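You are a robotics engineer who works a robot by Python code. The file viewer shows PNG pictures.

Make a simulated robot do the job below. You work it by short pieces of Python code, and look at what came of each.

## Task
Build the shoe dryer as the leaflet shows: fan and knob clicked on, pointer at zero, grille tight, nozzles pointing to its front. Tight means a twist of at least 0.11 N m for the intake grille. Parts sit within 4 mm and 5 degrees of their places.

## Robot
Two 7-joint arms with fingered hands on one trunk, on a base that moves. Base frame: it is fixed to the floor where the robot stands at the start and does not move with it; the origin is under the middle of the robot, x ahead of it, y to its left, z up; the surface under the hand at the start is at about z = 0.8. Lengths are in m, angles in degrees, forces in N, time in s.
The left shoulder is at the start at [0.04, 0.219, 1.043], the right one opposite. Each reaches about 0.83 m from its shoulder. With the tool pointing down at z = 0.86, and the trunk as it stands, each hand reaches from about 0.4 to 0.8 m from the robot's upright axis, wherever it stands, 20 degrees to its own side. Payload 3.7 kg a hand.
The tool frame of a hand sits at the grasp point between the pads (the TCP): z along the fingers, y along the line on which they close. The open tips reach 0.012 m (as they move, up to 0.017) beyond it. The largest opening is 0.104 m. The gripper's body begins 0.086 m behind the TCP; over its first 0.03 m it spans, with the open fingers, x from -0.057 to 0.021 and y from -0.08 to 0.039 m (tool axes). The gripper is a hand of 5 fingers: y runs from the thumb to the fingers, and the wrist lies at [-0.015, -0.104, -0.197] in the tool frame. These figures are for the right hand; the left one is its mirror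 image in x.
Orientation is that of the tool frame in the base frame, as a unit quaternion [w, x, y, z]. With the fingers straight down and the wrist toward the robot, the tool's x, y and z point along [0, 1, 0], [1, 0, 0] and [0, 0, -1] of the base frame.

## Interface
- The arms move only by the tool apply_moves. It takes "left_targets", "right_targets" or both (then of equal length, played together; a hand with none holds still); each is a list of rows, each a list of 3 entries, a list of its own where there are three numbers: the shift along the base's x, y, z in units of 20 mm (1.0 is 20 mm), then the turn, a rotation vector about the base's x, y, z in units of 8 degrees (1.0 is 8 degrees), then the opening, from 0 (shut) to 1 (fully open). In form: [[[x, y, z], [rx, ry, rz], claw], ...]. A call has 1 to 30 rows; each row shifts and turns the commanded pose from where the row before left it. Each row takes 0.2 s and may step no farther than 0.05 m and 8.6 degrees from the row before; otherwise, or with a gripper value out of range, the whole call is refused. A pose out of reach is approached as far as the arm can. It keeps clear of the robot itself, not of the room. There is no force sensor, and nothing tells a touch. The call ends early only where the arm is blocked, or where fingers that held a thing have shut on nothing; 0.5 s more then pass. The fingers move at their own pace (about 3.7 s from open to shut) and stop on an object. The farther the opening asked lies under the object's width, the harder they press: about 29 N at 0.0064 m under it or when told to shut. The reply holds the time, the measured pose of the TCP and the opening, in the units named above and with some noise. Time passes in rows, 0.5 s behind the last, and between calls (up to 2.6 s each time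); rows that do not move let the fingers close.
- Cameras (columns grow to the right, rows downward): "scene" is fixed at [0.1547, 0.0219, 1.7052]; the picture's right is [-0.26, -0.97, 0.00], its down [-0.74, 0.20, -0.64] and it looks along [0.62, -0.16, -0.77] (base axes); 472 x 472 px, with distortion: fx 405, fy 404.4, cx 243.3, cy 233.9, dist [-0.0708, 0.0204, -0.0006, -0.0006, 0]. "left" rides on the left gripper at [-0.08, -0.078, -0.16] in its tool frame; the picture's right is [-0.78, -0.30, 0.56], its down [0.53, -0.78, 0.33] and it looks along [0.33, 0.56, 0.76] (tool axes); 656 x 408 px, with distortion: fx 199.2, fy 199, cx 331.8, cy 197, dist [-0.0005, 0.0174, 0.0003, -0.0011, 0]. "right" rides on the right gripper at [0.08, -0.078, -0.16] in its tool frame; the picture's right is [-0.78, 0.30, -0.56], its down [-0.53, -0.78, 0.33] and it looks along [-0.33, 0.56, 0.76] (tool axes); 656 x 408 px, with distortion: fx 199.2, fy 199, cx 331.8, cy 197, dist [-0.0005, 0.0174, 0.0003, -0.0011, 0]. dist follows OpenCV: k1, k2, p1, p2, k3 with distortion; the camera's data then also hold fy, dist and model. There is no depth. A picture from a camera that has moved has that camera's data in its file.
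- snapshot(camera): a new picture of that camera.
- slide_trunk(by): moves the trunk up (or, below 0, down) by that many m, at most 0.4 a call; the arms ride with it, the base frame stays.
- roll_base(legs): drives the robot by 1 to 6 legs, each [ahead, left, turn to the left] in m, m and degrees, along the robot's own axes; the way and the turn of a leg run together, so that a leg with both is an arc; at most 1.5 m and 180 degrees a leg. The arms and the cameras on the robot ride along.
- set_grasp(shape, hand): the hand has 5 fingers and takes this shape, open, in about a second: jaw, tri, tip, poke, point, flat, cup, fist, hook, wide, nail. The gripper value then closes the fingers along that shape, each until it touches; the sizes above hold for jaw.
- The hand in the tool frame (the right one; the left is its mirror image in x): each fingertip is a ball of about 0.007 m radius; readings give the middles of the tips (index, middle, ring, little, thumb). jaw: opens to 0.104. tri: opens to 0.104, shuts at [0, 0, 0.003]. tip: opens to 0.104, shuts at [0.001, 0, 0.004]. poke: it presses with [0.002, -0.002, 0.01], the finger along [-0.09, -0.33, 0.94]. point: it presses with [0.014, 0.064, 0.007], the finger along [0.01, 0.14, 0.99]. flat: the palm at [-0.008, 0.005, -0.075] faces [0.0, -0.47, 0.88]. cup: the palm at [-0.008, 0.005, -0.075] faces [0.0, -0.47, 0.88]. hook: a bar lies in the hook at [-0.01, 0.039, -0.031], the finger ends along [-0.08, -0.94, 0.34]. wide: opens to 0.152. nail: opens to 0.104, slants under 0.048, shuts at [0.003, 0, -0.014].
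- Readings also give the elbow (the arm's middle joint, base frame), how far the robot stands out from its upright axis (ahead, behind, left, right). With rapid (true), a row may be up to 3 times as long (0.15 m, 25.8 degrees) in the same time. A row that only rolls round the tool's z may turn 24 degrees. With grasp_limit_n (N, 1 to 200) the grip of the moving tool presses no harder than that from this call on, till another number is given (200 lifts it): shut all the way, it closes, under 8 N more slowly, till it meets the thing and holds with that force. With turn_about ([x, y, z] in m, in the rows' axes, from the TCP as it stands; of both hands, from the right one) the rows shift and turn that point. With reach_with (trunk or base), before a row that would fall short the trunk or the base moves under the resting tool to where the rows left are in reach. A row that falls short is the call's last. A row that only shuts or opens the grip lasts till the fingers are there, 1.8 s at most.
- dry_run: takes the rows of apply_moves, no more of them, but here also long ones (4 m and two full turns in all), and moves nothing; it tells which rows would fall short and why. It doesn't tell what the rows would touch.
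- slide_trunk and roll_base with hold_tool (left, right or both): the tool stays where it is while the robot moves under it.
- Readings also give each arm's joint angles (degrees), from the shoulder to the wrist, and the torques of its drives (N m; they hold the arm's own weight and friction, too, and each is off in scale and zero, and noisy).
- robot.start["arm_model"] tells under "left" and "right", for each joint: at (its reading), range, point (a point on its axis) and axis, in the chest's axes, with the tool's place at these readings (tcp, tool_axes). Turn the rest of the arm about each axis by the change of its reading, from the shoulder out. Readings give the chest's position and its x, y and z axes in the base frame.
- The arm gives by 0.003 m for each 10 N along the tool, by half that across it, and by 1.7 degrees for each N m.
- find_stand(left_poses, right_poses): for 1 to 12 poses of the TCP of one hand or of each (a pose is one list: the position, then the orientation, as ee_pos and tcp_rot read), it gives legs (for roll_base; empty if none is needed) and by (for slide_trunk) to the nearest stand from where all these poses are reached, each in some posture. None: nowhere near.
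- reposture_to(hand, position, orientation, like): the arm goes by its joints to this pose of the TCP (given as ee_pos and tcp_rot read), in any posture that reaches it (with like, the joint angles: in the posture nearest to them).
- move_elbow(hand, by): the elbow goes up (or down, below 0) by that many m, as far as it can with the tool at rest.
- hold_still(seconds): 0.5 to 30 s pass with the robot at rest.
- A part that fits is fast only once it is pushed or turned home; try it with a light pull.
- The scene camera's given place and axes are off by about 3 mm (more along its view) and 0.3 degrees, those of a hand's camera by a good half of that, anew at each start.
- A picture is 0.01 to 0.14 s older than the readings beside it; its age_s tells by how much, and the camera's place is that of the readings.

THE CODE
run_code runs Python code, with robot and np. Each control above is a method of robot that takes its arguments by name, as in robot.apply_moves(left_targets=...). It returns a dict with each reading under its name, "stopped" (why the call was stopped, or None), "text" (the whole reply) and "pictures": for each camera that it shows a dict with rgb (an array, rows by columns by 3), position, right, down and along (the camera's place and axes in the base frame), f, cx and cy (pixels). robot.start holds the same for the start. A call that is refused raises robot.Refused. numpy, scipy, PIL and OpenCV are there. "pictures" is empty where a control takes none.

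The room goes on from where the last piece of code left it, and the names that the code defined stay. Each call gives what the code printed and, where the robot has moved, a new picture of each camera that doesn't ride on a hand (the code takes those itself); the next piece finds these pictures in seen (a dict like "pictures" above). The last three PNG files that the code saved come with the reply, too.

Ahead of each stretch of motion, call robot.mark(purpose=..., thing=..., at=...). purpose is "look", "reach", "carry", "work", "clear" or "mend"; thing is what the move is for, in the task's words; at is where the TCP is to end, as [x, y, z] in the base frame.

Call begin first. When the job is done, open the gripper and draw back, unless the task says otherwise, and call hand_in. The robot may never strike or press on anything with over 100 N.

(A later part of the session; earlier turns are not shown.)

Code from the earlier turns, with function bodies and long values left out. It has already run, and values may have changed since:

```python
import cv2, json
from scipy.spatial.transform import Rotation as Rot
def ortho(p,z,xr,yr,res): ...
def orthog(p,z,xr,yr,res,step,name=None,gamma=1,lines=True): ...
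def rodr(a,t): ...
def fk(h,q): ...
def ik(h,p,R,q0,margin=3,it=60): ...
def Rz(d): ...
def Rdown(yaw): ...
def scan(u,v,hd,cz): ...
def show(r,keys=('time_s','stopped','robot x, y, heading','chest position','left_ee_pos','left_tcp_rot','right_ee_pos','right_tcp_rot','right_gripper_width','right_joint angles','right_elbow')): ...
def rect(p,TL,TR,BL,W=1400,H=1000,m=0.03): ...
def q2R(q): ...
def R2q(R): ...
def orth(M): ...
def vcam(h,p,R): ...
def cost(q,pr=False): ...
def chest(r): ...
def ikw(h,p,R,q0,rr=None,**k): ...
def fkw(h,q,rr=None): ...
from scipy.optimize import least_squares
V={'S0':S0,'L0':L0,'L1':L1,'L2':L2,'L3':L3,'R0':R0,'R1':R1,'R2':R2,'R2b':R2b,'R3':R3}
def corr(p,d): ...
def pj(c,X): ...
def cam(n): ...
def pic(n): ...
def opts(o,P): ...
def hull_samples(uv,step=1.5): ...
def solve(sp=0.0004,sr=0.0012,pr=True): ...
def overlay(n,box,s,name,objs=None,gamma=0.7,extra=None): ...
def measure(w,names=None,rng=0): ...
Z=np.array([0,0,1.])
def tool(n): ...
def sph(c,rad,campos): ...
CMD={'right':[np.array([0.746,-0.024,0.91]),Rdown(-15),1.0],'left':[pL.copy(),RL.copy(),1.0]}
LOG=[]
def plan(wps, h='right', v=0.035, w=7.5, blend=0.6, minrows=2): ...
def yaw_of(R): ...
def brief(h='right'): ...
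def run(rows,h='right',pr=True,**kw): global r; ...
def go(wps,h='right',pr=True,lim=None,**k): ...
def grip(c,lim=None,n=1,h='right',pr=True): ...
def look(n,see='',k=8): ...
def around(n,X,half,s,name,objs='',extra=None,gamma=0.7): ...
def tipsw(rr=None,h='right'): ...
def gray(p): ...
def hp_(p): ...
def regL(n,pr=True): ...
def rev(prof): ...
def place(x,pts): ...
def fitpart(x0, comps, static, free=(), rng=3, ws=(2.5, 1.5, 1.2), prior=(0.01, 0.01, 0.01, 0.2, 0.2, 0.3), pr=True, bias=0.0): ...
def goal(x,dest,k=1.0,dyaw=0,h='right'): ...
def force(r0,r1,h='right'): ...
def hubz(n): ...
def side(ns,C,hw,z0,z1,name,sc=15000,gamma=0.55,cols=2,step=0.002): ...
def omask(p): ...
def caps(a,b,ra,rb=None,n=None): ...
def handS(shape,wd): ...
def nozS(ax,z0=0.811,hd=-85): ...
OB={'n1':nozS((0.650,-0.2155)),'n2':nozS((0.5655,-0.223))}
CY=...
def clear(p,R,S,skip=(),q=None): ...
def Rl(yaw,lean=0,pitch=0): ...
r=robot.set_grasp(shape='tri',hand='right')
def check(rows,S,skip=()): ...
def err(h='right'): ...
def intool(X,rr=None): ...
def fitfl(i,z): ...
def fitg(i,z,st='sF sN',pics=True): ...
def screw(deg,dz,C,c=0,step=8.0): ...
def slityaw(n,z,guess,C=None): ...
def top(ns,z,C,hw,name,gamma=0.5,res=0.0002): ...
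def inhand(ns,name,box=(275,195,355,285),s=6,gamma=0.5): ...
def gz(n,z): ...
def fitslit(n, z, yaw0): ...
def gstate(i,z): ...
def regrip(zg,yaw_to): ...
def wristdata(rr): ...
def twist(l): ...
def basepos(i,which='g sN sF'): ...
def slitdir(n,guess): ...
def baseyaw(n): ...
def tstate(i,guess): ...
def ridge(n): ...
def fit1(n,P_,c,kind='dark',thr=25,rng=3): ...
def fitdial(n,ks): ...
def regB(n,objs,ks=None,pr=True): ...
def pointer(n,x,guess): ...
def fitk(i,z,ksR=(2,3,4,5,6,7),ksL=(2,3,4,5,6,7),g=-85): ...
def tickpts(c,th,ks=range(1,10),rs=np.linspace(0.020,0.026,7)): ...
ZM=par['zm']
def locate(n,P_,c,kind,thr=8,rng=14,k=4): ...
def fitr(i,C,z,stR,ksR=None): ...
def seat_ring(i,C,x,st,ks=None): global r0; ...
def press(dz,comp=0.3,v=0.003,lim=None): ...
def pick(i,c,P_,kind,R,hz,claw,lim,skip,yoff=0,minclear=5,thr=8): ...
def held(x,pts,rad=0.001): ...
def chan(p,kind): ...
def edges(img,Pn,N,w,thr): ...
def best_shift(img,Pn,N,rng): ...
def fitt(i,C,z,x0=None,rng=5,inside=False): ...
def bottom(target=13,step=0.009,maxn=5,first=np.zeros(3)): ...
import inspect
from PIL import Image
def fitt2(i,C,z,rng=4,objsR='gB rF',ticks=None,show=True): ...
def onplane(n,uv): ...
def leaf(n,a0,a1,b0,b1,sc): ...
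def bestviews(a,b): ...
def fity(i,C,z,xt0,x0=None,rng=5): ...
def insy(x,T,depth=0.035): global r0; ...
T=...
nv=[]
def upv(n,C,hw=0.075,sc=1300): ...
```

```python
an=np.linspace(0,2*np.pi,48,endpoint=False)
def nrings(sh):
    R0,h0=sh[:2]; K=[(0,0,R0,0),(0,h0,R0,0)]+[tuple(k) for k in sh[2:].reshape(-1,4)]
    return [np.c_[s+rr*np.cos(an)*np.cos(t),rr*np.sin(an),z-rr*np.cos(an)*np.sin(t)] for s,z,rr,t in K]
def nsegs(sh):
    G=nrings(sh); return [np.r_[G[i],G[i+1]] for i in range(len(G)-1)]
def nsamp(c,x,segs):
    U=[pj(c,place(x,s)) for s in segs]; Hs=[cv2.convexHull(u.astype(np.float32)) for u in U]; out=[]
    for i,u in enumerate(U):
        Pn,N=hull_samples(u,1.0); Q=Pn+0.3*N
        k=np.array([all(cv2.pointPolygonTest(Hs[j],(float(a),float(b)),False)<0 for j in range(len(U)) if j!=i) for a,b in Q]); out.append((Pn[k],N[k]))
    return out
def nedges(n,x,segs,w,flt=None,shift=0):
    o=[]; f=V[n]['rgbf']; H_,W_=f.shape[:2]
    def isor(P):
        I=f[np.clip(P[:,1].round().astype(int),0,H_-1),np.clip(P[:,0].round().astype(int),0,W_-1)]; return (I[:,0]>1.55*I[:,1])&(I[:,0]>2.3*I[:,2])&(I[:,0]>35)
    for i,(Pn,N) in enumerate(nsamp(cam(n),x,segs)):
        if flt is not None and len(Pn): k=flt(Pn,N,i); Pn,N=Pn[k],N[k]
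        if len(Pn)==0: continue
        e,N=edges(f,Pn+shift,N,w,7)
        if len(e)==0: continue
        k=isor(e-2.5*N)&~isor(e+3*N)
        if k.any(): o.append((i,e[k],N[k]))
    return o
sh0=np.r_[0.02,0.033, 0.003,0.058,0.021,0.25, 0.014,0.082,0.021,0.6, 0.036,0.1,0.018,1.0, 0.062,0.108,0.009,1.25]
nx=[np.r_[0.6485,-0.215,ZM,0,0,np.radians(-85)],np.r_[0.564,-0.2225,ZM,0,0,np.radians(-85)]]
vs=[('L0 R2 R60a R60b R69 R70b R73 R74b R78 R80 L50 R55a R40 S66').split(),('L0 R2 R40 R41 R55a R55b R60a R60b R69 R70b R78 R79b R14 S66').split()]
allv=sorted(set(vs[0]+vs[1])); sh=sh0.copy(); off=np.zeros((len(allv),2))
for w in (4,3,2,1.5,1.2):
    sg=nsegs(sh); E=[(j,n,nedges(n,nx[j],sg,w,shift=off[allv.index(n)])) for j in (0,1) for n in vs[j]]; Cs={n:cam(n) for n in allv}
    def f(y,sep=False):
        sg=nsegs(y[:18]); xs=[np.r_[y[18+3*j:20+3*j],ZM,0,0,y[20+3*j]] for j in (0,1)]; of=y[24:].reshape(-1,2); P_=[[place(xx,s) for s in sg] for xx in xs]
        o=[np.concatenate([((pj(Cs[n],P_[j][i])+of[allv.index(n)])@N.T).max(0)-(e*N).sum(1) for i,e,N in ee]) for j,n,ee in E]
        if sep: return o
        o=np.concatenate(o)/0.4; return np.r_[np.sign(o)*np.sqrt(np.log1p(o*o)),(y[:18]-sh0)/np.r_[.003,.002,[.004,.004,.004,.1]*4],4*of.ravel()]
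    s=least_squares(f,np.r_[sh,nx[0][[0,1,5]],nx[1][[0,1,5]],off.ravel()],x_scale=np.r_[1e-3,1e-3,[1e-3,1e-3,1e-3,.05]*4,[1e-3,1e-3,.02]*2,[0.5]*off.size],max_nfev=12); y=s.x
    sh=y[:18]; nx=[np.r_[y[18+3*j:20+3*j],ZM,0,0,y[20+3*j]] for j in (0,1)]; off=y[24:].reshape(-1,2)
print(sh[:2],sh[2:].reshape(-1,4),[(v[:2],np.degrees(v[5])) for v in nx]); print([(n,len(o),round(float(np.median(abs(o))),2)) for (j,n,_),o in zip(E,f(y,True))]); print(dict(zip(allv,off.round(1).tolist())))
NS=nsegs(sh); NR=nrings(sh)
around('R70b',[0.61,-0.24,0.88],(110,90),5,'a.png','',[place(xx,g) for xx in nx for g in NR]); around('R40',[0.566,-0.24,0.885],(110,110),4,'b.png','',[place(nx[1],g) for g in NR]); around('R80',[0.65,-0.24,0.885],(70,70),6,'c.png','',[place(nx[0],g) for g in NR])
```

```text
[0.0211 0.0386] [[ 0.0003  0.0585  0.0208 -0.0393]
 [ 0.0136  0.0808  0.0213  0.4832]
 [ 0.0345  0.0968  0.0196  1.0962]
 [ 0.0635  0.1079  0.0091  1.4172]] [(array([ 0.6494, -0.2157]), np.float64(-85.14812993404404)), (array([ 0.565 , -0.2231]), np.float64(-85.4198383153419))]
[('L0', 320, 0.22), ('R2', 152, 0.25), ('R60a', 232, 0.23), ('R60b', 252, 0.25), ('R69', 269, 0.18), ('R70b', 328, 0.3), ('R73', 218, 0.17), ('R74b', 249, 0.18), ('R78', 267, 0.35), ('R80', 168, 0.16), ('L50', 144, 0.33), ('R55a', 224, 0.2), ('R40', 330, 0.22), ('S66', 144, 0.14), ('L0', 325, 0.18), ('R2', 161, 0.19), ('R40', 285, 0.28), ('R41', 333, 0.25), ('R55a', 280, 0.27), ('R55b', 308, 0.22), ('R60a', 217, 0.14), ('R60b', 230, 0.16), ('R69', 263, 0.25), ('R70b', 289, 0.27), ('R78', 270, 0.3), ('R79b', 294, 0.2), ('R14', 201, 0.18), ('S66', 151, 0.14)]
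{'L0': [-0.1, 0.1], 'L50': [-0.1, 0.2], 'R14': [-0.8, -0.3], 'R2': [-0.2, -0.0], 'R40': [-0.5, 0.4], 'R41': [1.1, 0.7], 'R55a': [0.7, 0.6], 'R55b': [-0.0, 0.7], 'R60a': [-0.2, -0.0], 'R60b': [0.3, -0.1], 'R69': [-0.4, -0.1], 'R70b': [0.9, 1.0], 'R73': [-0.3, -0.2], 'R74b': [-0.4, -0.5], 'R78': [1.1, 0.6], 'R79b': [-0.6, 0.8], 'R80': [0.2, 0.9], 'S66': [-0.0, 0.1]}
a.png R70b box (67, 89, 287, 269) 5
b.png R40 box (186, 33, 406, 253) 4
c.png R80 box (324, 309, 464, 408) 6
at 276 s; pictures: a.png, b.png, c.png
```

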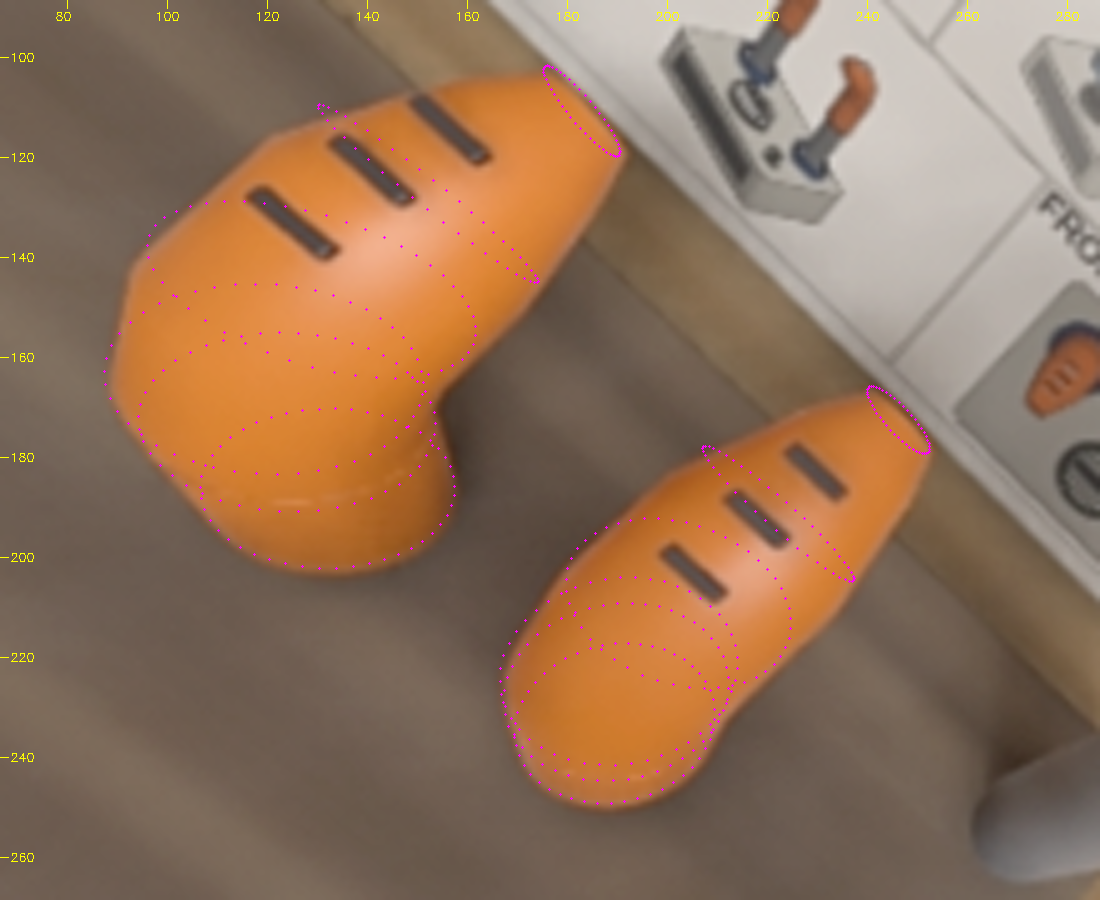

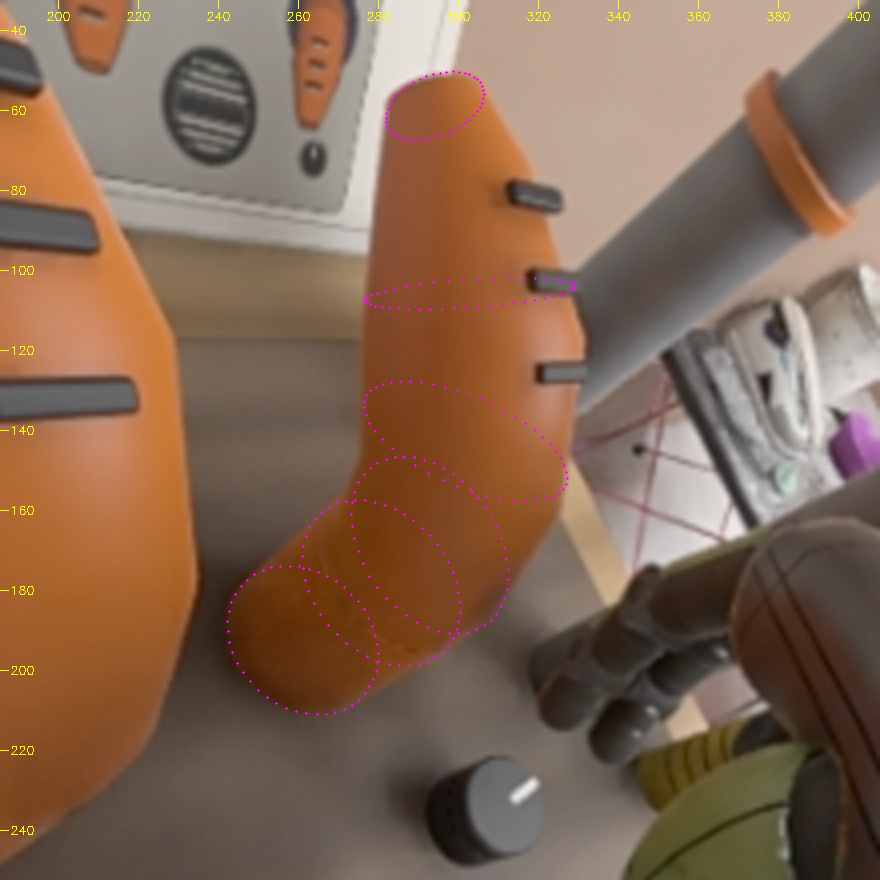

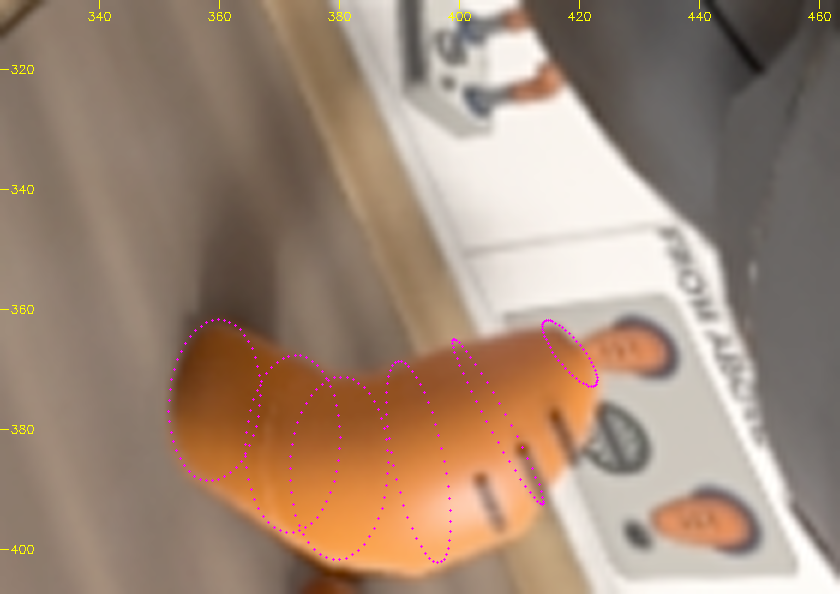

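```python
sh0=np.r_[0.021,0.033, 0.0,0.052,0.021,0.2, 0.010,0.075,0.0215,0.6, 0.027,0.093,0.0205,0.9, 0.047,0.104,0.016,1.2, 0.0635,0.108,0.009,1.35]
sh=sh0.copy(); K=len(sh)
for w in (3,2,1.5,1.2):
    sg=nsegs(sh); E=[(j,n,nedges(n,nx[j],sg,w,shift=off[allv.index(n)])) for j in (0,1) for n in vs[j]]
    def f(y,sep=False):
        sg=nsegs(y[:K]); xs=[np.r_[y[K+3*j:K+2+3*j],ZM,0,0,y[K+2+3*j]] for j in (0,1)]; of=y[K+6:].reshape(-1,2); P_=[[place(xx,s) for s in sg] for xx in xs]
        o=[np.concatenate([((pj(Cs[n],P_[j][i])+of[allv.index(n)])@N.T).max(0)-(e*N).sum(1) for i,e,N in ee]) for j,n,ee in E]
        if sep: return o
        o=np.concatenate(o)/0.4; return np.r_[np.sign(o)*np.sqrt(np.log1p(o*o)),(y[:K]-sh0)/np.r_[.003,.0005,[.002,.002,.002,.02]*5],4*of.ravel()]
    s=least_squares(f,np.r_[sh,nx[0][[0,1,5]],nx[1][[0,1,5]],off.ravel()],x_scale=np.r_[1e-3,1e-3,[1e-3,1e-3,1e-3,.05]*5,[1e-3,1e-3,.02]*2,[0.5]*off.size],max_nfev=12); y=s.x
    sh=y[:K]; nx=[np.r_[y[K+3*j:K+2+3*j],ZM,0,0,y[K+2+3*j]] for j in (0,1)]; off=y[K+6:].reshape(-1,2)
print(sh[:2],sh[2:].reshape(-1,4),[(v[:2],np.degrees(v[5])) for v in nx]); print([(n,round(float(np.median(abs(o))),2)) for (j,n,_),o in zip(E,f(y,True))])
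NS=nsegs(sh); NR=nrings(sh)
Kk=[(0,0.015,sh[0]),(0,sh[1],sh[0])]+[tuple(k[:3]) for k in sh[2:].reshape(-1,4)]
NB=np.concatenate([caps((Kk[i][0],0,Kk[i][1]),(Kk[i+1][0],0,Kk[i+1][1]),Kk[i][2],Kk[i+1][2]) for i in range(len(Kk)-1)])
def nball(x): return np.c_[place(x,NB[:,:3]),NB[:,3]]
OB['n1']=nball(nx[0]); OB['n2']=nball(nx[1])
for yw in(-175,-165,-155):
  for hz in (0.045,0.052,0.06):
    R=Rl(yw); p=nx[0][:3]+[0,0,hz+0.0037]; o=[]
    for wd in (0.04,0.06):
        S=handS('tri',wd); C=p+S[:,:3]@R.T; d=(np.linalg.norm(C[:,None]-OB['n1'][None,:,:3],axis=2)-S[:,3:4]-OB['n1'][None,:,3]).min(1)
        k=S[:,2]<-0.02; o.append((round(d[k].min()*1000),S[k][d[k].argmin()].round(3).tolist()))
    print(yw,hz,o,clear(p,R,handS('tri',0.06),('n1',)))
def longrows(wps):
    p,R=CMD['right'][:2]; rows=[]
    for q,yw in wps:
        Rn=Rl(yw) if np.isscalar(yw) else yw; rows.append([((np.array(q)-p)/0.02).tolist(),(Rot.from_matrix(Rn@R.T).as_rotvec(degrees=True)/8).tolist(),0.58]); p=np.array(q,float);R=Rn
    return rows
a=nx[0][:3]; b=nx[1][:3]
for yw in(-175,-165):
    w_=[([0.95,-0.078,1.05],-45),([0.80,-0.15,1.04],-110),(a+[0,0,0.15],yw),(a+[0,0,0.055],yw),(a+[0,0,0.12],yw),([0.85,-0.14,1.09],-85),([1.105,-0.063,1.10],yw+180),([1.105,-0.063,1.03],yw+180),([1.105,-0.063,1.12],yw+180),([0.83,-0.14,1.09],-85),(b+[0,0,0.15],yw),(b+[0,0,0.055],yw),(b+[0,0,0.12],yw),([0.76,-0.15,1.05],-85),([0.949,-0.078,1.10],yw+180),([0.949,-0.078,1.03],yw+180)]
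    print(yw,robot.dry_run(right_targets=longrows(w_))['text'])
print([j['range'] for j in robot.start['arm_model']['right']['joints']] if 'joints' in robot.start['arm_model']['right'] else robot.start['arm_model']['right'])
```

```text
[0.0211 0.0333] [[-0.      0.0547  0.0208  0.1493]
 [ 0.0087  0.0753  0.0213  0.5955]
 [ 0.0279  0.0929  0.0208  0.8794]
 [ 0.0491  0.1034  0.015   1.219 ]
 [ 0.0641  0.1081  0.0088  1.3316]] [(array([ 0.6496, -0.2159]), np.float64(-85.3511632484168)), (array([ 0.5651, -0.2234]), np.float64(-85.44816427226824))]
[('L0', 0.15), ('R2', 0.23), ('R60a', 0.15), ('R60b', 0.16), ('R69', 0.17), ('R70b', 0.25), ('R73', 0.17), ('R74b', 0.2), ('R78', 0.37), ('R80', 0.19), ('L50', 0.34), ('R55a', 0.16), ('R40', 0.23), ('S66', 0.11), ('L0', 0.14), ('R2', 0.18), ('R40', 0.21), ('R41', 0.26), ('R55a', 0.25), ('R55b', 0.2), ('R60a', 0.12), ('R60b', 0.12), ('R69', 0.25), ('R70b', 0.16), ('R78', 0.24), ('R79b', 0.16), ('R14', 0.19), ('S66', 0.11)]
-175 0.045 [(3, [0.003, -0.037, -0.042, 0.016]), (5, [-0.026, 0.005, -0.034, 0.009])] ('n2', 13)
-175 0.052 [(3, [0.001, -0.035, -0.022, 0.011]), (8, [-0.026, 0.005, -0.034, 0.009])] ('n2', 14)
-175 0.06 [(5, [0.001, -0.035, -0.022, 0.011]), (11, [-0.026, 0.005, -0.034, 0.009])] ('n2', 15)
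-165 0.045 [(3, [0.007, 0.034, -0.023, 0.008]), (5, [-0.026, 0.005, -0.034, 0.009])] ('n2', 13)
-165 0.052 [(3, [0.007, 0.034, -0.023, 0.008]), (7, [-0.026, 0.005, -0.034, 0.009])] ('n2', 14)
-165 0.06 [(4, [0.007, 0.034, -0.023, 0.008]), (10, [0.007, 0.041, -0.023, 0.008])] ('n2', 16)
-155 0.045 [(0, [0.007, 0.033, -0.048, 0.009]), (2, [0.008, 0.033, -0.056, 0.009])] ('n2', 12)
-155 0.052 [(1, [0.007, 0.034, -0.023, 0.008]), (4, [0.007, 0.036, -0.048, 0.009])] ('n2', 13)
-155 0.06 [(1, [0.007, 0.034, -0.023, 0.008]), (7, [0.007, 0.041, -0.023, 0.008])] ('n2', 15)
-175 right hand would fall short: row 7, 8, 9 (row 7: joint 1, 2 at its end (1 is at the shoulder); short by 0.004 m and 1.0 degrees; another posture of the arm reaches the last pose; with reach_with the robot looks for a place from which the rows are in reach)
right fingertips at the last pose, as now bent (base frame): [[0.985, -0.067, 1.028], [0.986, -0.085, 1.028], [0.942, -0.105, 1.088], [0.943, -0.117, 1.095], [0.909, -0.083, 1.029]]
-165 right hand would fall short: row 7, 8, 9 (row 7: joint 1, 2 at its end (1 is at the shoulder); short by 0.011 m and 4.0 degrees; another posture of the arm reaches the last pose; with reach_with the robot looks for a place from which the rows are in reach)
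right fingertips at the last pose, as now bent (base frame): [[0.982, -0.061, 1.028], [0.987, -0.078, 1.028], [0.946, -0.106, 1.088], [0.949, -0.117, 1.095], [0.91, -0.089, 1.029]]
{'at': [3.51, 124.75, 34.73, 106.54, -63.55, 78.68, -146.11], 'range': [[-66.0, 170.0], [-23.0, 147.0], [-147.0, 147.0], [2.0, 144.0], [-164.0, 164.0], [-115.0, 115.0], [-172.0, 172.0]], 'point': [[0.039, -0.1495, 0.0008], [0.039, -0.218, 0.0009], [0.0357, -0.2962, 0.0551], [0.0436, -0.472, 0.1919], [0.1195, -0.4347, 0.2371], [0.2725, -0.3261, 0.3037], [0.3057, -0.3262, 0.2598]], 'axis': [[0.0, -1.0, 0.0011], [-0.9981, -0.0001, -0.0621], [-0.0354, -0.821, 0.5698], [-0.6105, 0.4691, 0.6381], [0.7685, 0.5456, 0.3342], [-0.4433, 0.8307, -0.3368], [0.6032, -0.0014, -0.7976]], 'slides': [False, False, False, False, False, False, False], 'tcp': [0.3773, -0.3114, 0.1066], 'tool_axes': [[0.0017, 1.0, -0.0005], [1.0, -0.0017, 0.0018], [0.0018, -0.0005, -1.0]]}
at 276 s; pictures: scene
```

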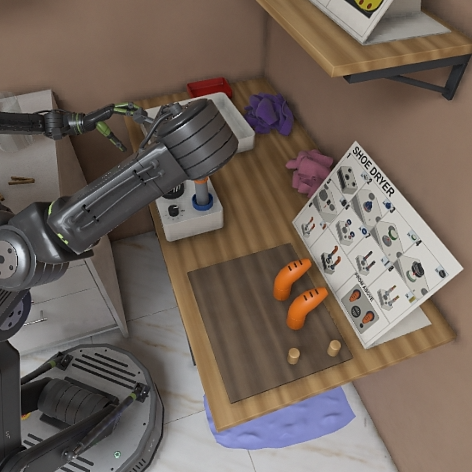

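```python
rg=np.array(robot.start['arm_model']['right']['range'])
rng_=np.random.default_rng(0)
def postures(p,R,n=60):
    o=[]
    for k in range(n):
        q,e=ikw('right',np.array(p,float),R,rng_.uniform(rg[:,0],rg[:,1]),it=60)
        if e<0.0005: el=fkw('right',q)[2][3]; o.append((el.round(3).tolist(),q.round().astype(int).tolist(),int(np.minimum(q-rg[:,0],rg[:,1]-q).min())))
    o.sort(key=lambda a:a[0][2]); keep=[]
    for a_ in o:
        if not any(np.abs(np.array(a_[1])-k_[1]).max()<14 for k_ in keep): keep.append(a_)
    return keep
for nm,p,yw in (('n1',a+[0,0,0.058],-175),('n1 up',a+[0,0,0.15],-175),('n2',b+[0,0,0.058],-175),('far',[1.105,-0.063,1.095],5),('near',[0.949,-0.078,1.095],5)):
    print(nm)
    for k_ in postures(p,Rl(yw)): print('  ',k_)
```

```text
n1
   ([0.813, 0.094, 1.041], [57, -3, 73, 82, -90, -84, 69], 19)
   ([0.829, 0.091, 1.067], [63, -5, 81, 81, 83, 78, -110], 18)
   ([0.847, 0.081, 1.118], [74, -5, 96, 82, -110, -66, 73], 17)
   ([0.849, 0.078, 1.131], [76, -5, 99, 81, 66, 64, -106], 18)
   ([0.515, -0.06, 1.178], [76, 72, -98, 82, 71, -100, 152], 14)
   ([0.518, -0.062, 1.187], [82, 72, -107, 82, -106, 98, -27], 16)
   ([0.621, -0.058, 1.293], [-61, 132, 3, 82, -71, 67, -28], 4)
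   ([0.624, -0.058, 1.294], [-61, 133, 2, 82, 110, -66, 152], 4)
n1 up
   ([0.842, 0.082, 1.104], [70, -5, 74, 87, -101, -84, 61], 18)
   ([0.846, 0.083, 1.114], [72, -5, 77, 87, 76, 82, -118], 17)
   ([0.859, 0.076, 1.21], [91, -6, 100, 87, 53, 64, -109], 17)
   ([0.502, -0.057, 1.232], [110, 74, -124, 87, 78, -108, 150], 7)
   ([0.502, -0.057, 1.233], [110, 74, -125, 87, -102, 107, -30], 7)
   ([0.565, -0.045, 1.331], [-43, 126, 4, 87, -77, 83, -30], 20)
   ([0.571, -0.044, 1.336], [-43, 127, 3, 87, 105, -81, 150], 19)
n2
   ([0.789, 0.066, 1.038], [57, 3, 80, 86, -87, -78, 58], 26)
   ([0.805, 0.06, 1.065], [63, 2, 87, 86, 87, 71, -121], 25)
   ([0.82, 0.046, 1.118], [74, 3, 99, 86, 73, 59, -119], 25)
   ([0.821, 0.046, 1.12], [74, 3, 100, 86, -107, -59, 61], 25)
   ([0.449, -0.035, 1.172], [38, 83, -59, 86, 64, -99, 145], 15)
   ([0.451, -0.037, 1.181], [54, 84, -77, 86, -114, 97, -34], 17)
   ([0.453, -0.039, 1.185], [62, 84, -86, 86, 67, -96, 146], 18)
   ([0.454, -0.039, 1.188], [69, 84, -93, 86, -112, 96, -34], 19)
   ([0.525, -0.056, 1.279], [-50, 115, 0, 86, 93, -72, 150], 15)
   ([0.528, -0.056, 1.281], [-50, 116, -1, 86, -86, 71, -30], 15)
   ([0.726, -0.027, 1.297], [112, 26, 143, 86, 161, -35, 118], 3)
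far
   ([0.816, 0.046, 1.108], [68, 7, -3, 65, 30, -102, -29], 13)
   ([0.789, 0.015, 1.119], [70, 16, -18, 65, -134, 96, 159], 13)
   ([0.885, 0.142, 1.151], [77, -17, 42, 65, 161, 104, 123], 3)
   ([0.741, -0.031, 1.17], [80, 30, -50, 65, 73, -80, -12], 34)
   ([0.729, -0.04, 1.197], [86, 33, -64, 65, 83, -73, -11], 41)
   ([0.719, -0.018, 1.328], [118, 30, -128, 65, -46, 46, 159], 13)
   ([0.863, 0.164, 1.352], [121, -18, 135, 65, 86, 66, 98], 4)
near
   ([0.67, -0.028, 1.07], [54, 35, -8, 95, -118, 107, 165], 6)
   ([0.58, -0.069, 1.174], [75, 60, -53, 95, 89, -77, -7], 37)
   ([0.569, -0.07, 1.2], [84, 63, -67, 95, 94, -72, -7], 43)
   ([0.558, -0.051, 1.316], [131, 59, -131, 95, -61, 48, 165], 7)
   ([0.561, -0.045, 1.333], [-44, 124, 41, 96, 124, -45, -18], 22)
   ([0.587, -0.01, 1.396], [-33, 136, 18, 95, -28, 34, 143], 10)
   ([0.831, 0.17, 1.403], [131, -16, 131, 95, -92, -73, -109], 7)
   ([0.83, 0.169, 1.403], [131, -16, 131, 95, 87, 73, 71], 7)
at 276 s; pictures: none, as the robot has not moved
```

```python
def bestm(p,R,dz,dxy=(0,0)):
    best=(-99,None)
    for q1 in(-62,-55,-48,-40,-30):
        for seed in ([q1,135,10,80,110,-60,150],[q1,138,35,70,124,-45,-18]):
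            q,e=ikw('right',np.array(p,float)-[dxy[0],dxy[1],dz],R,np.array(seed,float),it=40)
            if e<0.0005 and q[1]>90 and q[5]<0:
                m=np.minimum(q-rg[:,0],rg[:,1]-q).min()
                if m>best[0]: best=(round(float(m),1),q.round().astype(int).tolist())
    return best
for dz,dxy in ((0,(0,0)),(-0.04,(0,0)),(-0.08,(0,0)),(0.04,(0,0)),(0,(0.04,-0.025)),(0,(0.06,-0.04))):
    print(dz,dxy)
    for nm,p,yw in (('n1',a+[0,0,0.058],-175),('n2',b+[0,0,0.058],-175),('far',[1.105,-0.063,1.095],5),('farlow',[1.105,-0.063,1.03],5),('near',[0.949,-0.078,1.095],5)):
        print('   ',nm,bestm(p,Rl(yw),dz,dxy))
print(r['stands out'],r['trunk travel left (down, up)'],r['robot x, y, heading'],r['left_ee_pos'],r['left_joint angles']); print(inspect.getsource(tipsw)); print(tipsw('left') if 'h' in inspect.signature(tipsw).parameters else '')
```

```text
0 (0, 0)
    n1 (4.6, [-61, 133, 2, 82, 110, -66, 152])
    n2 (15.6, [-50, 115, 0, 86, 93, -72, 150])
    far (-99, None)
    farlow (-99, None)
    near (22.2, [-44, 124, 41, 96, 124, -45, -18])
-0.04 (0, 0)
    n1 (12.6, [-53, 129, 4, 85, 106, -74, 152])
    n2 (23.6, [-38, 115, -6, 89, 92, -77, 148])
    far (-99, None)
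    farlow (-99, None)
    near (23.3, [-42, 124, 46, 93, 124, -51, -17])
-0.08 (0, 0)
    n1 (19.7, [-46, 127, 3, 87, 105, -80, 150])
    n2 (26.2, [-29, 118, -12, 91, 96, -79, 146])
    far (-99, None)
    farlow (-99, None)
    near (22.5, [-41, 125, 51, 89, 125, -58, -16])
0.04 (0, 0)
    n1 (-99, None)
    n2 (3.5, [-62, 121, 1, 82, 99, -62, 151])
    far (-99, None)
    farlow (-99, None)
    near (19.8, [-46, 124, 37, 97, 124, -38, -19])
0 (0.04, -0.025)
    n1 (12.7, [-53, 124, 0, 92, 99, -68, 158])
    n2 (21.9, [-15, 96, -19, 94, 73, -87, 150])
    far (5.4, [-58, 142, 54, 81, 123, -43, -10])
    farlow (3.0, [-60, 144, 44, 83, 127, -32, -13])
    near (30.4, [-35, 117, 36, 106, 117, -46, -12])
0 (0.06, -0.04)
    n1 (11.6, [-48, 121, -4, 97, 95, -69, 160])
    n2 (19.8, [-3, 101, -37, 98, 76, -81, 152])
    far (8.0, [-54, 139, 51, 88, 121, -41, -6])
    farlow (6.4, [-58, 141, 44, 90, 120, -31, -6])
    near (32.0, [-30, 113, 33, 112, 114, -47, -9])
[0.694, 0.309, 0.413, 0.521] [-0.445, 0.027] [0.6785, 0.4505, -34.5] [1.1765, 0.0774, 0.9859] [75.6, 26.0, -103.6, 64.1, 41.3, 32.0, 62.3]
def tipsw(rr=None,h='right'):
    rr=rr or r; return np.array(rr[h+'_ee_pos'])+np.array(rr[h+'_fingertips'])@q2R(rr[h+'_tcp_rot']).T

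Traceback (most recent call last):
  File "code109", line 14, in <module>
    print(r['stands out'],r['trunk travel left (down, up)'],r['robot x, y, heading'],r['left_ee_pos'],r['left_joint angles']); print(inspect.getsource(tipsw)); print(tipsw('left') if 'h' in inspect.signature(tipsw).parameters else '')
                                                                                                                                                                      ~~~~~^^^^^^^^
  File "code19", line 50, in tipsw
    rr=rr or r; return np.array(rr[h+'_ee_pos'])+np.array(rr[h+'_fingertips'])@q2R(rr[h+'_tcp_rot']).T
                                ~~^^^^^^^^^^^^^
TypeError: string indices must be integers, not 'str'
at 276 s; pictures: none, as the robot has not moved
```

```python
Q=np.array([l[0]['right_joint angles'] for l in LOG]); print(Q.min(0),Q.max(0)); print(Q[Q[:,5].argmin()])
for nm,s_ in (('n1',a),('n2',b)):
  for vias in ([([0.68,-0.17,0.97],-95),([0.74,-0.13,1.0],-10)],[([0.64,-0.15,0.96],-95),([0.68,-0.11,0.97],-10)],[([0.72,-0.17,1.0],-95),([0.82,-0.12,1.08],0)],[([0.6,-0.15,1.0],-95),([0.62,-0.11,1.0],-20)]):
    w_=[([0.95,-0.078,1.05],-45),([0.80,-0.15,1.04],-110),(s_+[0,0,0.15],-175),(s_+[0,0,0.058],-175),(s_+[0,0,0.11],-175)]+vias+[([0.95,-0.08,1.10],5),([1.105,-0.063,1.095],5),([1.105,-0.063,1.03],5)]
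    print(nm,vias,robot.dry_run(right_targets=longrows(w_))['text'].split('\n')[0][:150])
qa,_=ikw('right',np.array([0.90,-0.085,1.06]),Rl(-55),np.array(r['right_joint angles']),it=40)
qb,e=ikw('right',a+[0,0,0.15],Rl(-175),np.array([100,74,-118,86,76,-106,150.]),it=40); print(qa.round(),qb.round(),e)
for t in np.linspace(0,1,11):
    q=qa+(qb-qa)*t; p,R,pts=fkw('right',q); print(round(t,1),p.round(3),round(yaw_of(R)),R[:,2].round(2),pts[3].round(2),clear(p,R,handS('tri',0.06),(),q))
```

```text
[ -44.7   21.5 -134.3   54.4    6.1 -115.4  -95.1] [ 95.2 134.8  30.4 133.1 119.5  -7.8 138.8]
[  71.1   22.1  -80.4   83.    43.5 -115.4  128.6]
n1 [([0.68, -0.17, 0.97], -95), ([0.74, -0.13, 1.0], -10)] right hand would fall short: row 9, 10 (row 9: joint 1, 2 at its end (1 is at the shoulder); short by 0.004 m and 0.0 degrees; another posture of the 
n1 [([0.64, -0.15, 0.96], -95), ([0.68, -0.11, 0.97], -10)] right hand would fall short: row 9, 10 (row 9: joint 1, 2 at its end (1 is at the shoulder); short by 0.005 m and 0.0 degrees; another posture of the 
n1 [([0.72, -0.17, 1.0], -95), ([0.82, -0.12, 1.08], 0)] right hand would fall short: row 9, 10 (row 9: joint 1, 2 at its end (1 is at the shoulder); short by 0.004 m and 0.0 degrees; another posture of the 
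n1 [([0.6, -0.15, 1.0], -95), ([0.62, -0.11, 1.0], -20)] right hand would fall short: row 9, 10 (row 9: joint 1, 2 at its end (1 is at the shoulder); short by 0.005 m and 0.0 degrees; another posture of the 
n2 [([0.68, -0.17, 0.97], -95), ([0.74, -0.13, 1.0], -10)] right hand would fall short: row 9, 10 (row 9: joint 1, 2 at its end (1 is at the shoulder); short by 0.004 m and 0.0 degrees; another posture of the 
n2 [([0.64, -0.15, 0.96], -95), ([0.68, -0.11, 0.97], -10)] right hand would fall short: row 9, 10 (row 9: joint 1, 2 at its end (1 is at the shoulder); short by 0.005 m and 0.0 degrees; another posture of the 
n2 [([0.72, -0.17, 1.0], -95), ([0.82, -0.12, 1.08], 0)] right hand would fall short: row 9, 10 (row 9: joint 1, 2 at its end (1 is at the shoulder); short by 0.004 m and 0.0 degrees; another posture of the 
n2 [([0.6, -0.15, 1.0], -95), ([0.62, -0.11, 1.0], -20)] right hand would fall short: row 9, 10 (row 9: joint 1, 2 at its end (1 is at the shoulder); short by 0.005 m and 0.0 degrees; another posture of the 
[-35. 125.  31. 118.  72. -58.  82.] [ 110.   74. -124.   87.   78. -108.  150.] 3.5676194070616705e-06
0.0 [ 0.9   -0.085  1.06 ] -55 [ 0.  0. -1.] [ 0.55 -0.03  1.36] ('YN', 38)
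0.1 [ 0.828 -0.159  1.077] -76 [ 0.04 -0.01 -1.  ] [ 0.5  -0.02  1.36] ('YN', 126)
0.2 [ 0.755 -0.204  1.076] -96 [ 0.11  0.   -0.99] [ 0.46 -0.01  1.34] ('n1', 158)
0.3 [ 0.693 -0.225  1.055] -113 [ 0.18  0.03 -0.98] [ 0.43 -0.    1.31] ('n1', 110)
0.4 [ 0.651 -0.227  1.02 ] -127 [ 0.24  0.07 -0.97] [ 0.41 -0.    1.28] ('n1', 76)
0.5 [ 0.632 -0.219  0.981] -140 [ 0.28  0.11 -0.95] [ 0.4  -0.01  1.25] ('n2', 44)
0.6 [ 0.631 -0.206  0.947] -150 [ 0.3   0.15 -0.94] [ 0.41 -0.01  1.22] ('n2', 24)
0.7 [ 0.64  -0.196  0.925] -158 [ 0.27  0.17 -0.95] [ 0.43 -0.03  1.2 ] ('n1', 19)
0.8 [ 0.651 -0.192  0.918] -164 [ 0.21  0.16 -0.96] [ 0.45 -0.04  1.2 ] ('n1', 13)
0.9 [ 0.655 -0.199  0.93 ] -169 [ 0.12  0.1  -0.99] [ 0.48 -0.05  1.21] ('n1', 18)
1.0 [ 0.65  -0.216  0.961] -175 [-0.  0. -1.] [ 0.5  -0.06  1.23] ('n1', 41)
at 276 s; pictures: scene
```

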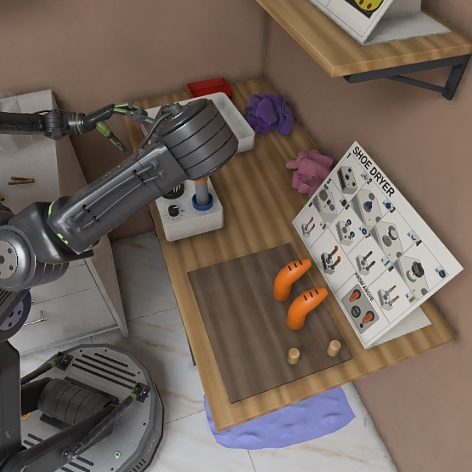

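```python
def fitn(views,x0,prior=(0.01,0.01,0.01,0.2,0.2,0.3),ws=(4,2.5,1.5,1.2),flt=None,pr=True):
    x=np.array(x0,float); Cs={n:cam(n) for n in views}
    for w in ws:
        E=[(n,nedges(n,x,NS,w,(flt or {}).get(n))) for n in views]
        def f(y,sep=False):
            P_=[place(y,s) for s in NS]; o=[np.concatenate([(pj(Cs[n],P_[i])@N.T).max(0)-(e*N).sum(1) for i,e,N in ee]+[np.zeros(0)]) for n,ee in E]
            if sep: return o
            o=np.concatenate(o)/0.4; return np.r_[np.sign(o)*np.sqrt(np.log1p(o*o)),3*(y-x0)/np.array(prior)]
        x=least_squares(f,x,x_scale=np.r_[[1e-3]*3,[.02]*3],max_nfev=30).x
    if pr: print('nozzle',x[:3],np.degrees(x[3:]).round(2),[(len(o),round(float(np.median(abs(o))),2)) if len(o) else 0 for o in f(x,True)])
    return x
def shown(n,x,fn,half=70,s=6,ex=[]): around(n,place(x,np.array([[0.015,0,0.06]]))[0],half,s,fn,'',[place(x,g) for g in NR]+ex)
p0=CMD['right'][0]; YN=-175.3
wps=[(p0+[0,0,0.038],None,0.6,0.02),([0.80,-0.15,1.035],Rl(-112),0.6,0.04),(a+[0.008,0.003,0.165],Rl(YN),0.6,0.04),(a+[0,0,0.122],Rl(YN),0.6,0.014)]
rows=plan(wps,w=8); m=check(rows,handS('tri',0.062)); check(rows,handS('tri',0.062),('TN','YN','n1')); ok=robot.dry_run(right_targets=rows[:30])['text'].startswith('every')
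if ok and m>=5:
    robot.mark(purpose='reach',thing='first nozzle',at=[float(a[0]),float(a[1]),0.87])
    run(rows); look('R82'); x=fitn(['R82'],nx[0],prior=(0.02,0.02,1e-4,1e-3,1e-3,0.05)); shown('R82',x,'a.png',80,5); print(intool(place(x,np.array([[0,0,0.055]]))))
```

```text
clearance ('TN', 13) end ('n1', 23) rows 24 q [-50. 122.  11.  86.  99. -83. 152.] 0.0
clearance ('n2', 30) end ('n2', 30) rows 24 q [-50. 122.  11.  86.  99. -83. 152.] 0.0
t=281.9 stop=None pos=[ 0.6498 -0.216   0.9339] err_mm=[ 0.2 -0.1  0.6] yaw=-175.5 rerr=[-0.07 -0.25 -0.24] w=0.0616
  q=[-49.4, 121.7, 11.7, 86.1, 98.3, -84.3, 152.5] tau=[11.17, 6.56, 4.99, -2.52, -0.52, -0.8, -0.19] elb=[0.5527, -0.0529, 1.3043] cz=1.208
  tips=[[0.0085, 0.0376, 0.0039], [-0.0091, 0.0381, 0.004], [-0.025, -0.0085, -0.056], [-0.036, -0.0082, -0.0618], [-0.0004, -0.0389, 0.0034]]
nozzle [ 0.6499 -0.2155  0.8113] [ -0.    -0.   -85.32] [(235, 0.21)]
a.png R82 box (209, 160, 369, 320) 5
[[-0.0006  0.0002  0.0676]]
at 282 s; pictures: scene, a.png
```

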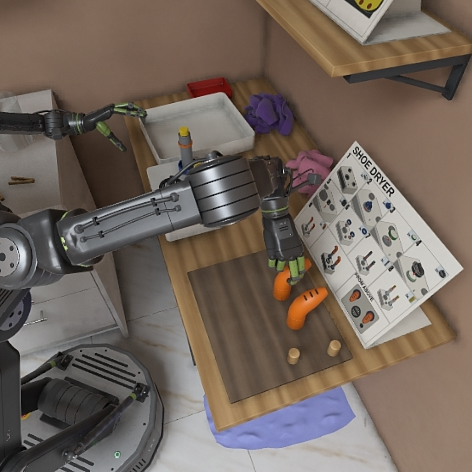

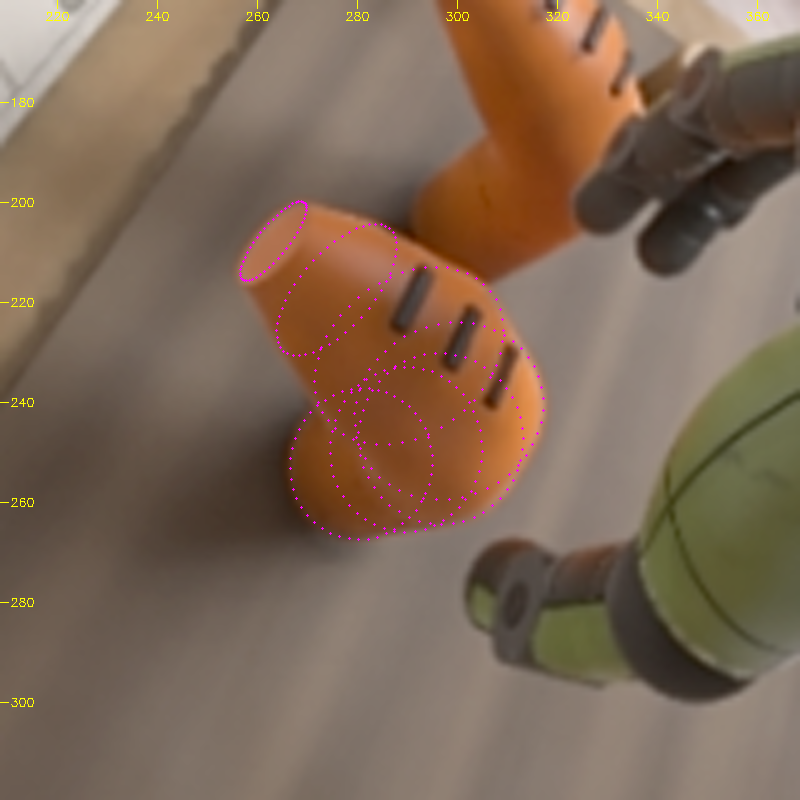

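```python
def pickn(i,x,key):
    R=CMD['right'][1]; pg=x[:3]+[0,0,0.0535]-R@np.array([0,-0.0015,0])-0.6*err()*[1,1,0]
    rows=plan([(pg+[0,0,0.02],R,0.6,0.014),(pg,R,0.6,0.008)]); m=check(rows,handS('tri',0.062)); t=robot.dry_run(right_targets=rows)['text']
    if m<4 or not t.startswith('every'): print(t); return None
    run(rows); look(f'R{i}a'); x=fitn([f'R{i}a'],x,prior=(0.02,0.02,1e-4,1e-3,1e-3,0.05)); shown(f'R{i}a',x,'a.png',80,5); d=intool(place(x,np.array([[0,0,0.05]])))[0]; print(d)
    if err()[2]>0.0035 or np.abs(d[:2]-[0,-0.0015]).max()>0.003: print('not centred'); return None
    grip(0,lim=16); look(f'R{i}b'); x=fitn([f'R{i}b'],x,prior=(0.005,0.005,0.002,0.1,0.1,0.1)); shown(f'R{i}b',x,'b.png',80,5); print(intool(place(x,np.array([[0,0,0],[0,0,0.05]])))); return x
x=pickn(83,x,'n1')
```

```text
clearance ('n1', 7) end ('n1', 7) rows 8 q [-63. 128.   9.  81. 104. -71. 154.] 0.0002
t=283.9 stop=None pos=[ 0.6475 -0.216   0.8665] err_mm=[-0.7 -0.5  1.7] yaw=-175.5 rerr=[-0.07 -0.25 -0.24] w=0.0616
  q=[-63.6, 123.6, 15.2, 81.8, 98.8, -75.5, 154.8] tau=[11.75, 3.81, 3.53, -2.04, -0.55, -0.71, -0.14] elb=[0.5801, -0.0616, 1.2694] cz=1.208
  tips=[[0.0085, 0.0376, 0.0039], [-0.0091, 0.0381, 0.004], [-0.025, -0.0085, -0.056], [-0.036, -0.0082, -0.0618], [-0.0004, -0.0389, 0.0034]]
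nozzle [ 0.6481 -0.2156  0.8113] [  0.    -0.   -85.63] [(251, 0.2)]
a.png R83a box (235, 150, 395, 310) 5
[-0.0004 -0.0006  0.0052]
t=286.0 stop=None pos=[ 0.6472 -0.2172  0.8666] err_mm=[-1.  -1.7  1.8] yaw=-175.5 rerr=[-0.07 -0.25 -0.24] w=0.0327
  q=[-63.5, 123.6, 15.2, 81.7, 98.8, -75.5, 154.7] tau=[11.93, 3.91, 4.04, -2.01, -0.47, -0.8, -0.15] elb=[0.5788, -0.0666, 1.271] cz=1.208
  tips=[[0.0088, 0.0202, 0.004], [-0.0082, 0.0209, 0.0039], [-0.0248, -0.007, -0.0603], [-0.0355, -0.0065, -0.0663], [-0.0004, -0.0287, 0.0034]]
nozzle [ 0.6488 -0.2139  0.8116] [  0.87   0.09 -82.73] [(207, 0.18)]
b.png R83b box (235, 151, 395, 311) 5
[[-0.0033 -0.0017  0.055 ]
 [-0.0024 -0.0019  0.005 ]]
at 286 s; pictures: scene, a.png, b.png
```

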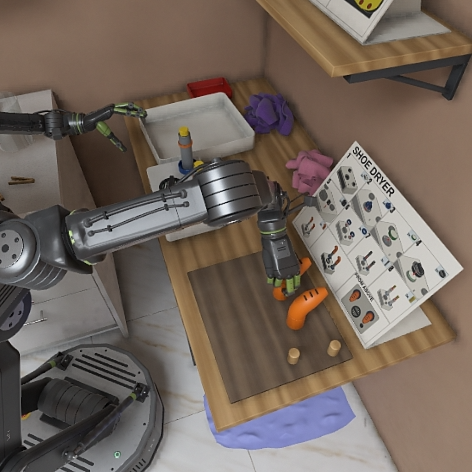

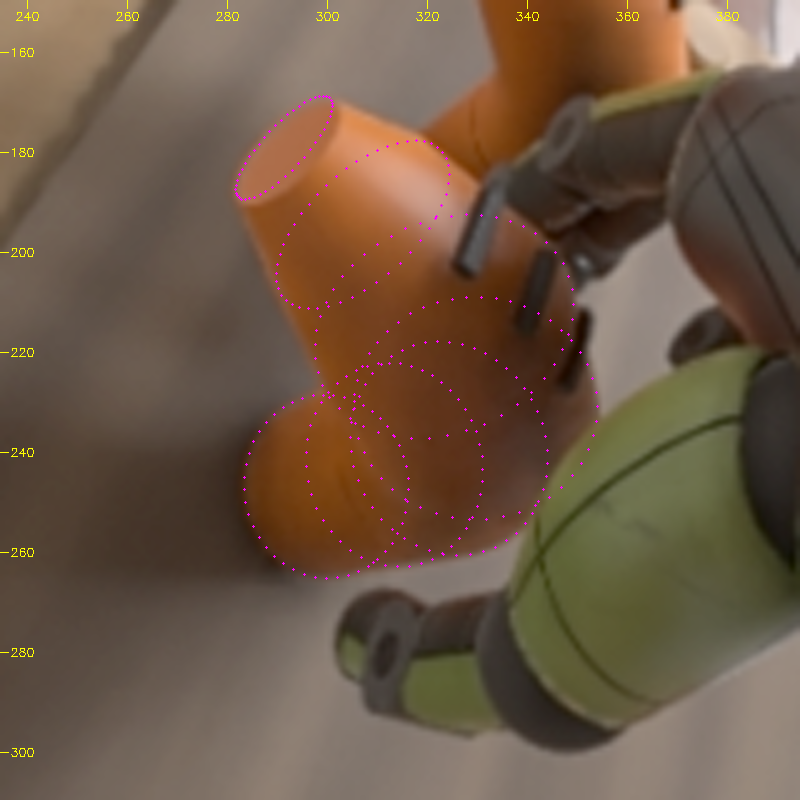

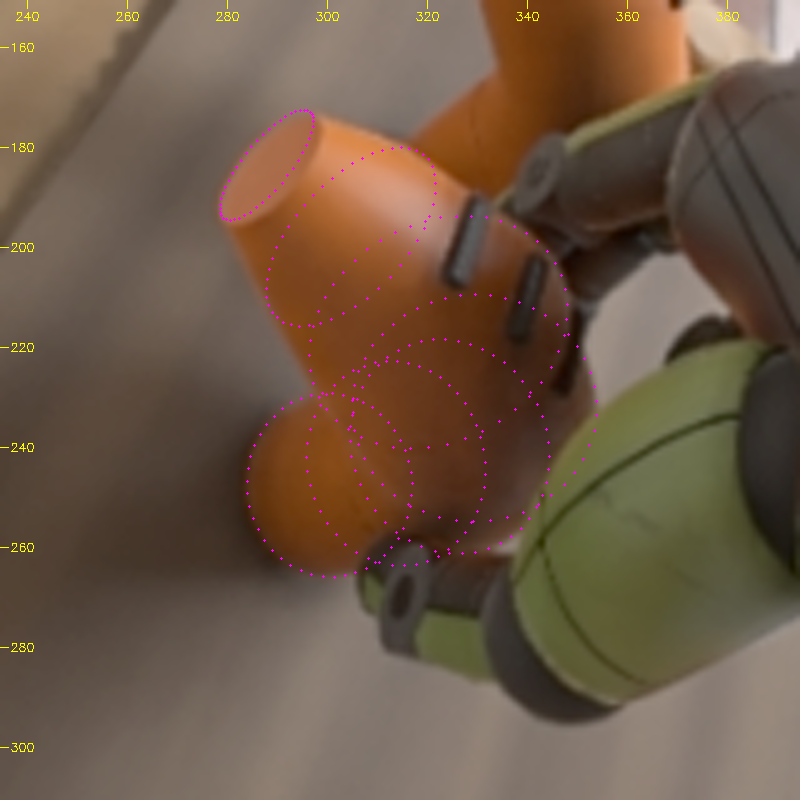

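```python
OB.pop('n1'); CY['peg3']=(a[0],a[1],0.018,0.85)
nb=nball(x); S=np.r_[handS('tri',0.036),np.c_[intool(nb[:,:3]),nb[:,3]],held(x,NR[0])]
def simrep(pa,ya,pb,yb,like,pr=True):
    qa=np.array(r['right_joint angles']); p0=CMD['right'][0]; y0=yaw_of(CMD['right'][1])
    for t in np.linspace(0,1,8): qa,_=ikw('right',p0+(np.array(pa)-p0)*t,Rl(y0+(ya-y0)*t),qa,it=20)
    qb,e=ikw('right',np.array(pb),Rl(yb),np.array(like,float),it=60); print(qa.round(),qb.round(),round(e,4))
    for t in np.linspace(0,1,11):
        q=qa+(qb-qa)*t; p,R,pts=fkw('right',q)
        if pr: print('  ',round(t,1),p.round(3),round(yaw_of(R)),R[:,2].round(2),pts[3].round(2),clear(p,R,S,(),q))
    return qb
simrep([0.665,-0.195,0.985],-165,[0.82,-0.10,1.11],-5,[70,85,-55,110,95,-75,10])
simrep([0.68,-0.17,1.02],-150,[0.85,-0.10,1.12],0,[70,80,-55,110,95,-75,5])
qb=simrep([0.665,-0.195,1.0],-165,[0.88,-0.10,1.12],2,[75,75,-58,105,95,-75,0])
```

```text
[-36. 127.   3.  97.  98. -83. 149.] [ 72.  85. -52. 109.  99. -73.  -5.] 0.0
   0.0 [ 0.665 -0.195  0.985] -165 [ 0.  0. -1.] [ 0.55 -0.04  1.35] ('peg3', 75)
   0.1 [ 0.656 -0.192  1.002] -156 [ 0.07  0.13 -0.99] [ 0.51 -0.03  1.35] ('n2', 81)
   0.2 [ 0.652 -0.184  1.012] -146 [ 0.13  0.25 -0.96] [ 0.48 -0.02  1.35] ('n2', 92)
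   0.3 [ 0.654 -0.174  1.019] -133 [ 0.15  0.36 -0.92] [ 0.45 -0.01  1.33] ('n2', 107)
   0.4 [ 0.663 -0.162  1.023] -117 [ 0.14  0.45 -0.88] [ 0.42 -0.    1.31] ('n2', 123)
   0.5 [ 0.678 -0.149  1.028] -98 [ 0.11  0.51 -0.86] [ 0.41 -0.    1.29] ('n2', 134)
   0.6 [ 0.699 -0.137  1.035] -78 [ 0.04  0.51 -0.86] [ 0.4  -0.01  1.27] ('n2', 150)
   0.7 [ 0.725 -0.127  1.045] -58 [-0.02  0.47 -0.88] [ 0.4  -0.01  1.24] ('peg3', 168)
   0.8 [ 0.755 -0.118  1.06 ] -40 [-0.06  0.36 -0.93] [ 0.41 -0.02  1.22] ('TN', 161)
   0.9 [ 0.787 -0.109  1.081] -22 [-0.06  0.2  -0.98] [ 0.43 -0.03  1.21] ('TN', 132)
   1.0 [ 0.82 -0.1   1.11] -5 [ 0. -0. -1.] [ 0.45 -0.04  1.21] ('YN', 104)
[-25. 125.   3. 108.  91. -86. 143.] [ 79.  78. -56. 104.  99. -76.  -8.] 0.0
   0.0 [ 0.68 -0.17  1.02] -150 [ 0.  0. -1.] [ 0.52 -0.02  1.37] ('n2', 112)
   0.1 [ 0.668 -0.169  1.029] -143 [ 0.05  0.13 -0.99] [ 0.49 -0.01  1.36] ('n2', 114)
   0.2 [ 0.663 -0.163  1.033] -133 [ 0.09  0.25 -0.96] [ 0.45 -0.01  1.34] ('n2', 121)
   0.3 [ 0.666 -0.155  1.034] -121 [ 0.11  0.36 -0.93] [ 0.43 -0.    1.32] ('n2', 132)
   0.4 [ 0.677 -0.146  1.035] -106 [ 0.1   0.45 -0.89] [ 0.41 -0.    1.29] ('peg3', 141)
   0.5 [ 0.695 -0.137  1.037] -88 [ 0.06  0.49 -0.87] [ 0.41 -0.01  1.27] ('peg3', 151)
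   0.6 [ 0.719 -0.129  1.042] -69 [ 0.01  0.49 -0.87] [ 0.41 -0.01  1.24] ('peg3', 165)
   0.7 [ 0.748 -0.121  1.052] -50 [-0.04  0.44 -0.9 ] [ 0.42 -0.02  1.22] ('YN', 161)
   0.8 [ 0.78  -0.115  1.067] -33 [-0.07  0.34 -0.94] [ 0.43 -0.03  1.21] ('YN', 137)
   0.9 [ 0.815 -0.108  1.09 ] -17 [-0.06  0.19 -0.98] [ 0.46 -0.04  1.2 ] ('TN', 107)
   1.0 [ 0.85 -0.1   1.12] 0 [ 0. -0. -1.] [ 0.48 -0.05  1.2 ] ('YN', 81)
[-33. 127.   3.  97.  99. -85. 148.] [ 83.  73. -61. 100.  98. -76.  -9.] 0.0
   0.0 [ 0.665 -0.195  1.   ] -165 [ 0.  0. -1.] [ 0.55 -0.03  1.36] ('n2', 81)
   0.1 [ 0.649 -0.195  1.013] -157 [ 0.09  0.13 -0.99] [ 0.5  -0.02  1.36] ('n2', 81)
   0.2 [ 0.642 -0.189  1.017] -148 [ 0.16  0.26 -0.95] [ 0.46 -0.01  1.34] ('n2', 88)
   0.3 [ 0.645 -0.179  1.016] -135 [ 0.2   0.39 -0.9 ] [ 0.43 -0.01  1.32] ('n2', 101)
   0.4 [ 0.66  -0.167  1.014] -118 [ 0.2   0.49 -0.85] [ 0.42 -0.01  1.29] ('n2', 111)
   0.5 [ 0.684 -0.155  1.014] -97 [ 0.16  0.56 -0.81] [ 0.41 -0.01  1.26] ('n2', 118)
   0.6 [ 0.717 -0.143  1.019] -74 [ 0.09  0.58 -0.81] [ 0.41 -0.02  1.23] ('n2', 142)
   0.7 [ 0.755 -0.133  1.031] -53 [ 0.01  0.53 -0.85] [ 0.43 -0.03  1.21] ('YN', 149)
   0.8 [ 0.796 -0.122  1.051] -34 [-0.05  0.41 -0.91] [ 0.45 -0.04  1.2 ] ('TN', 121)
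   0.9 [ 0.839 -0.112  1.081] -16 [-0.06  0.23 -0.97] [ 0.48 -0.05  1.19] ('TN', 82)
   1.0 [ 0.88 -0.1   1.12] 2 [ 0. -0. -1.] [ 0.51 -0.06  1.21] ('YN', 59)
at 286 s; pictures: none, as the robot has not moved
```

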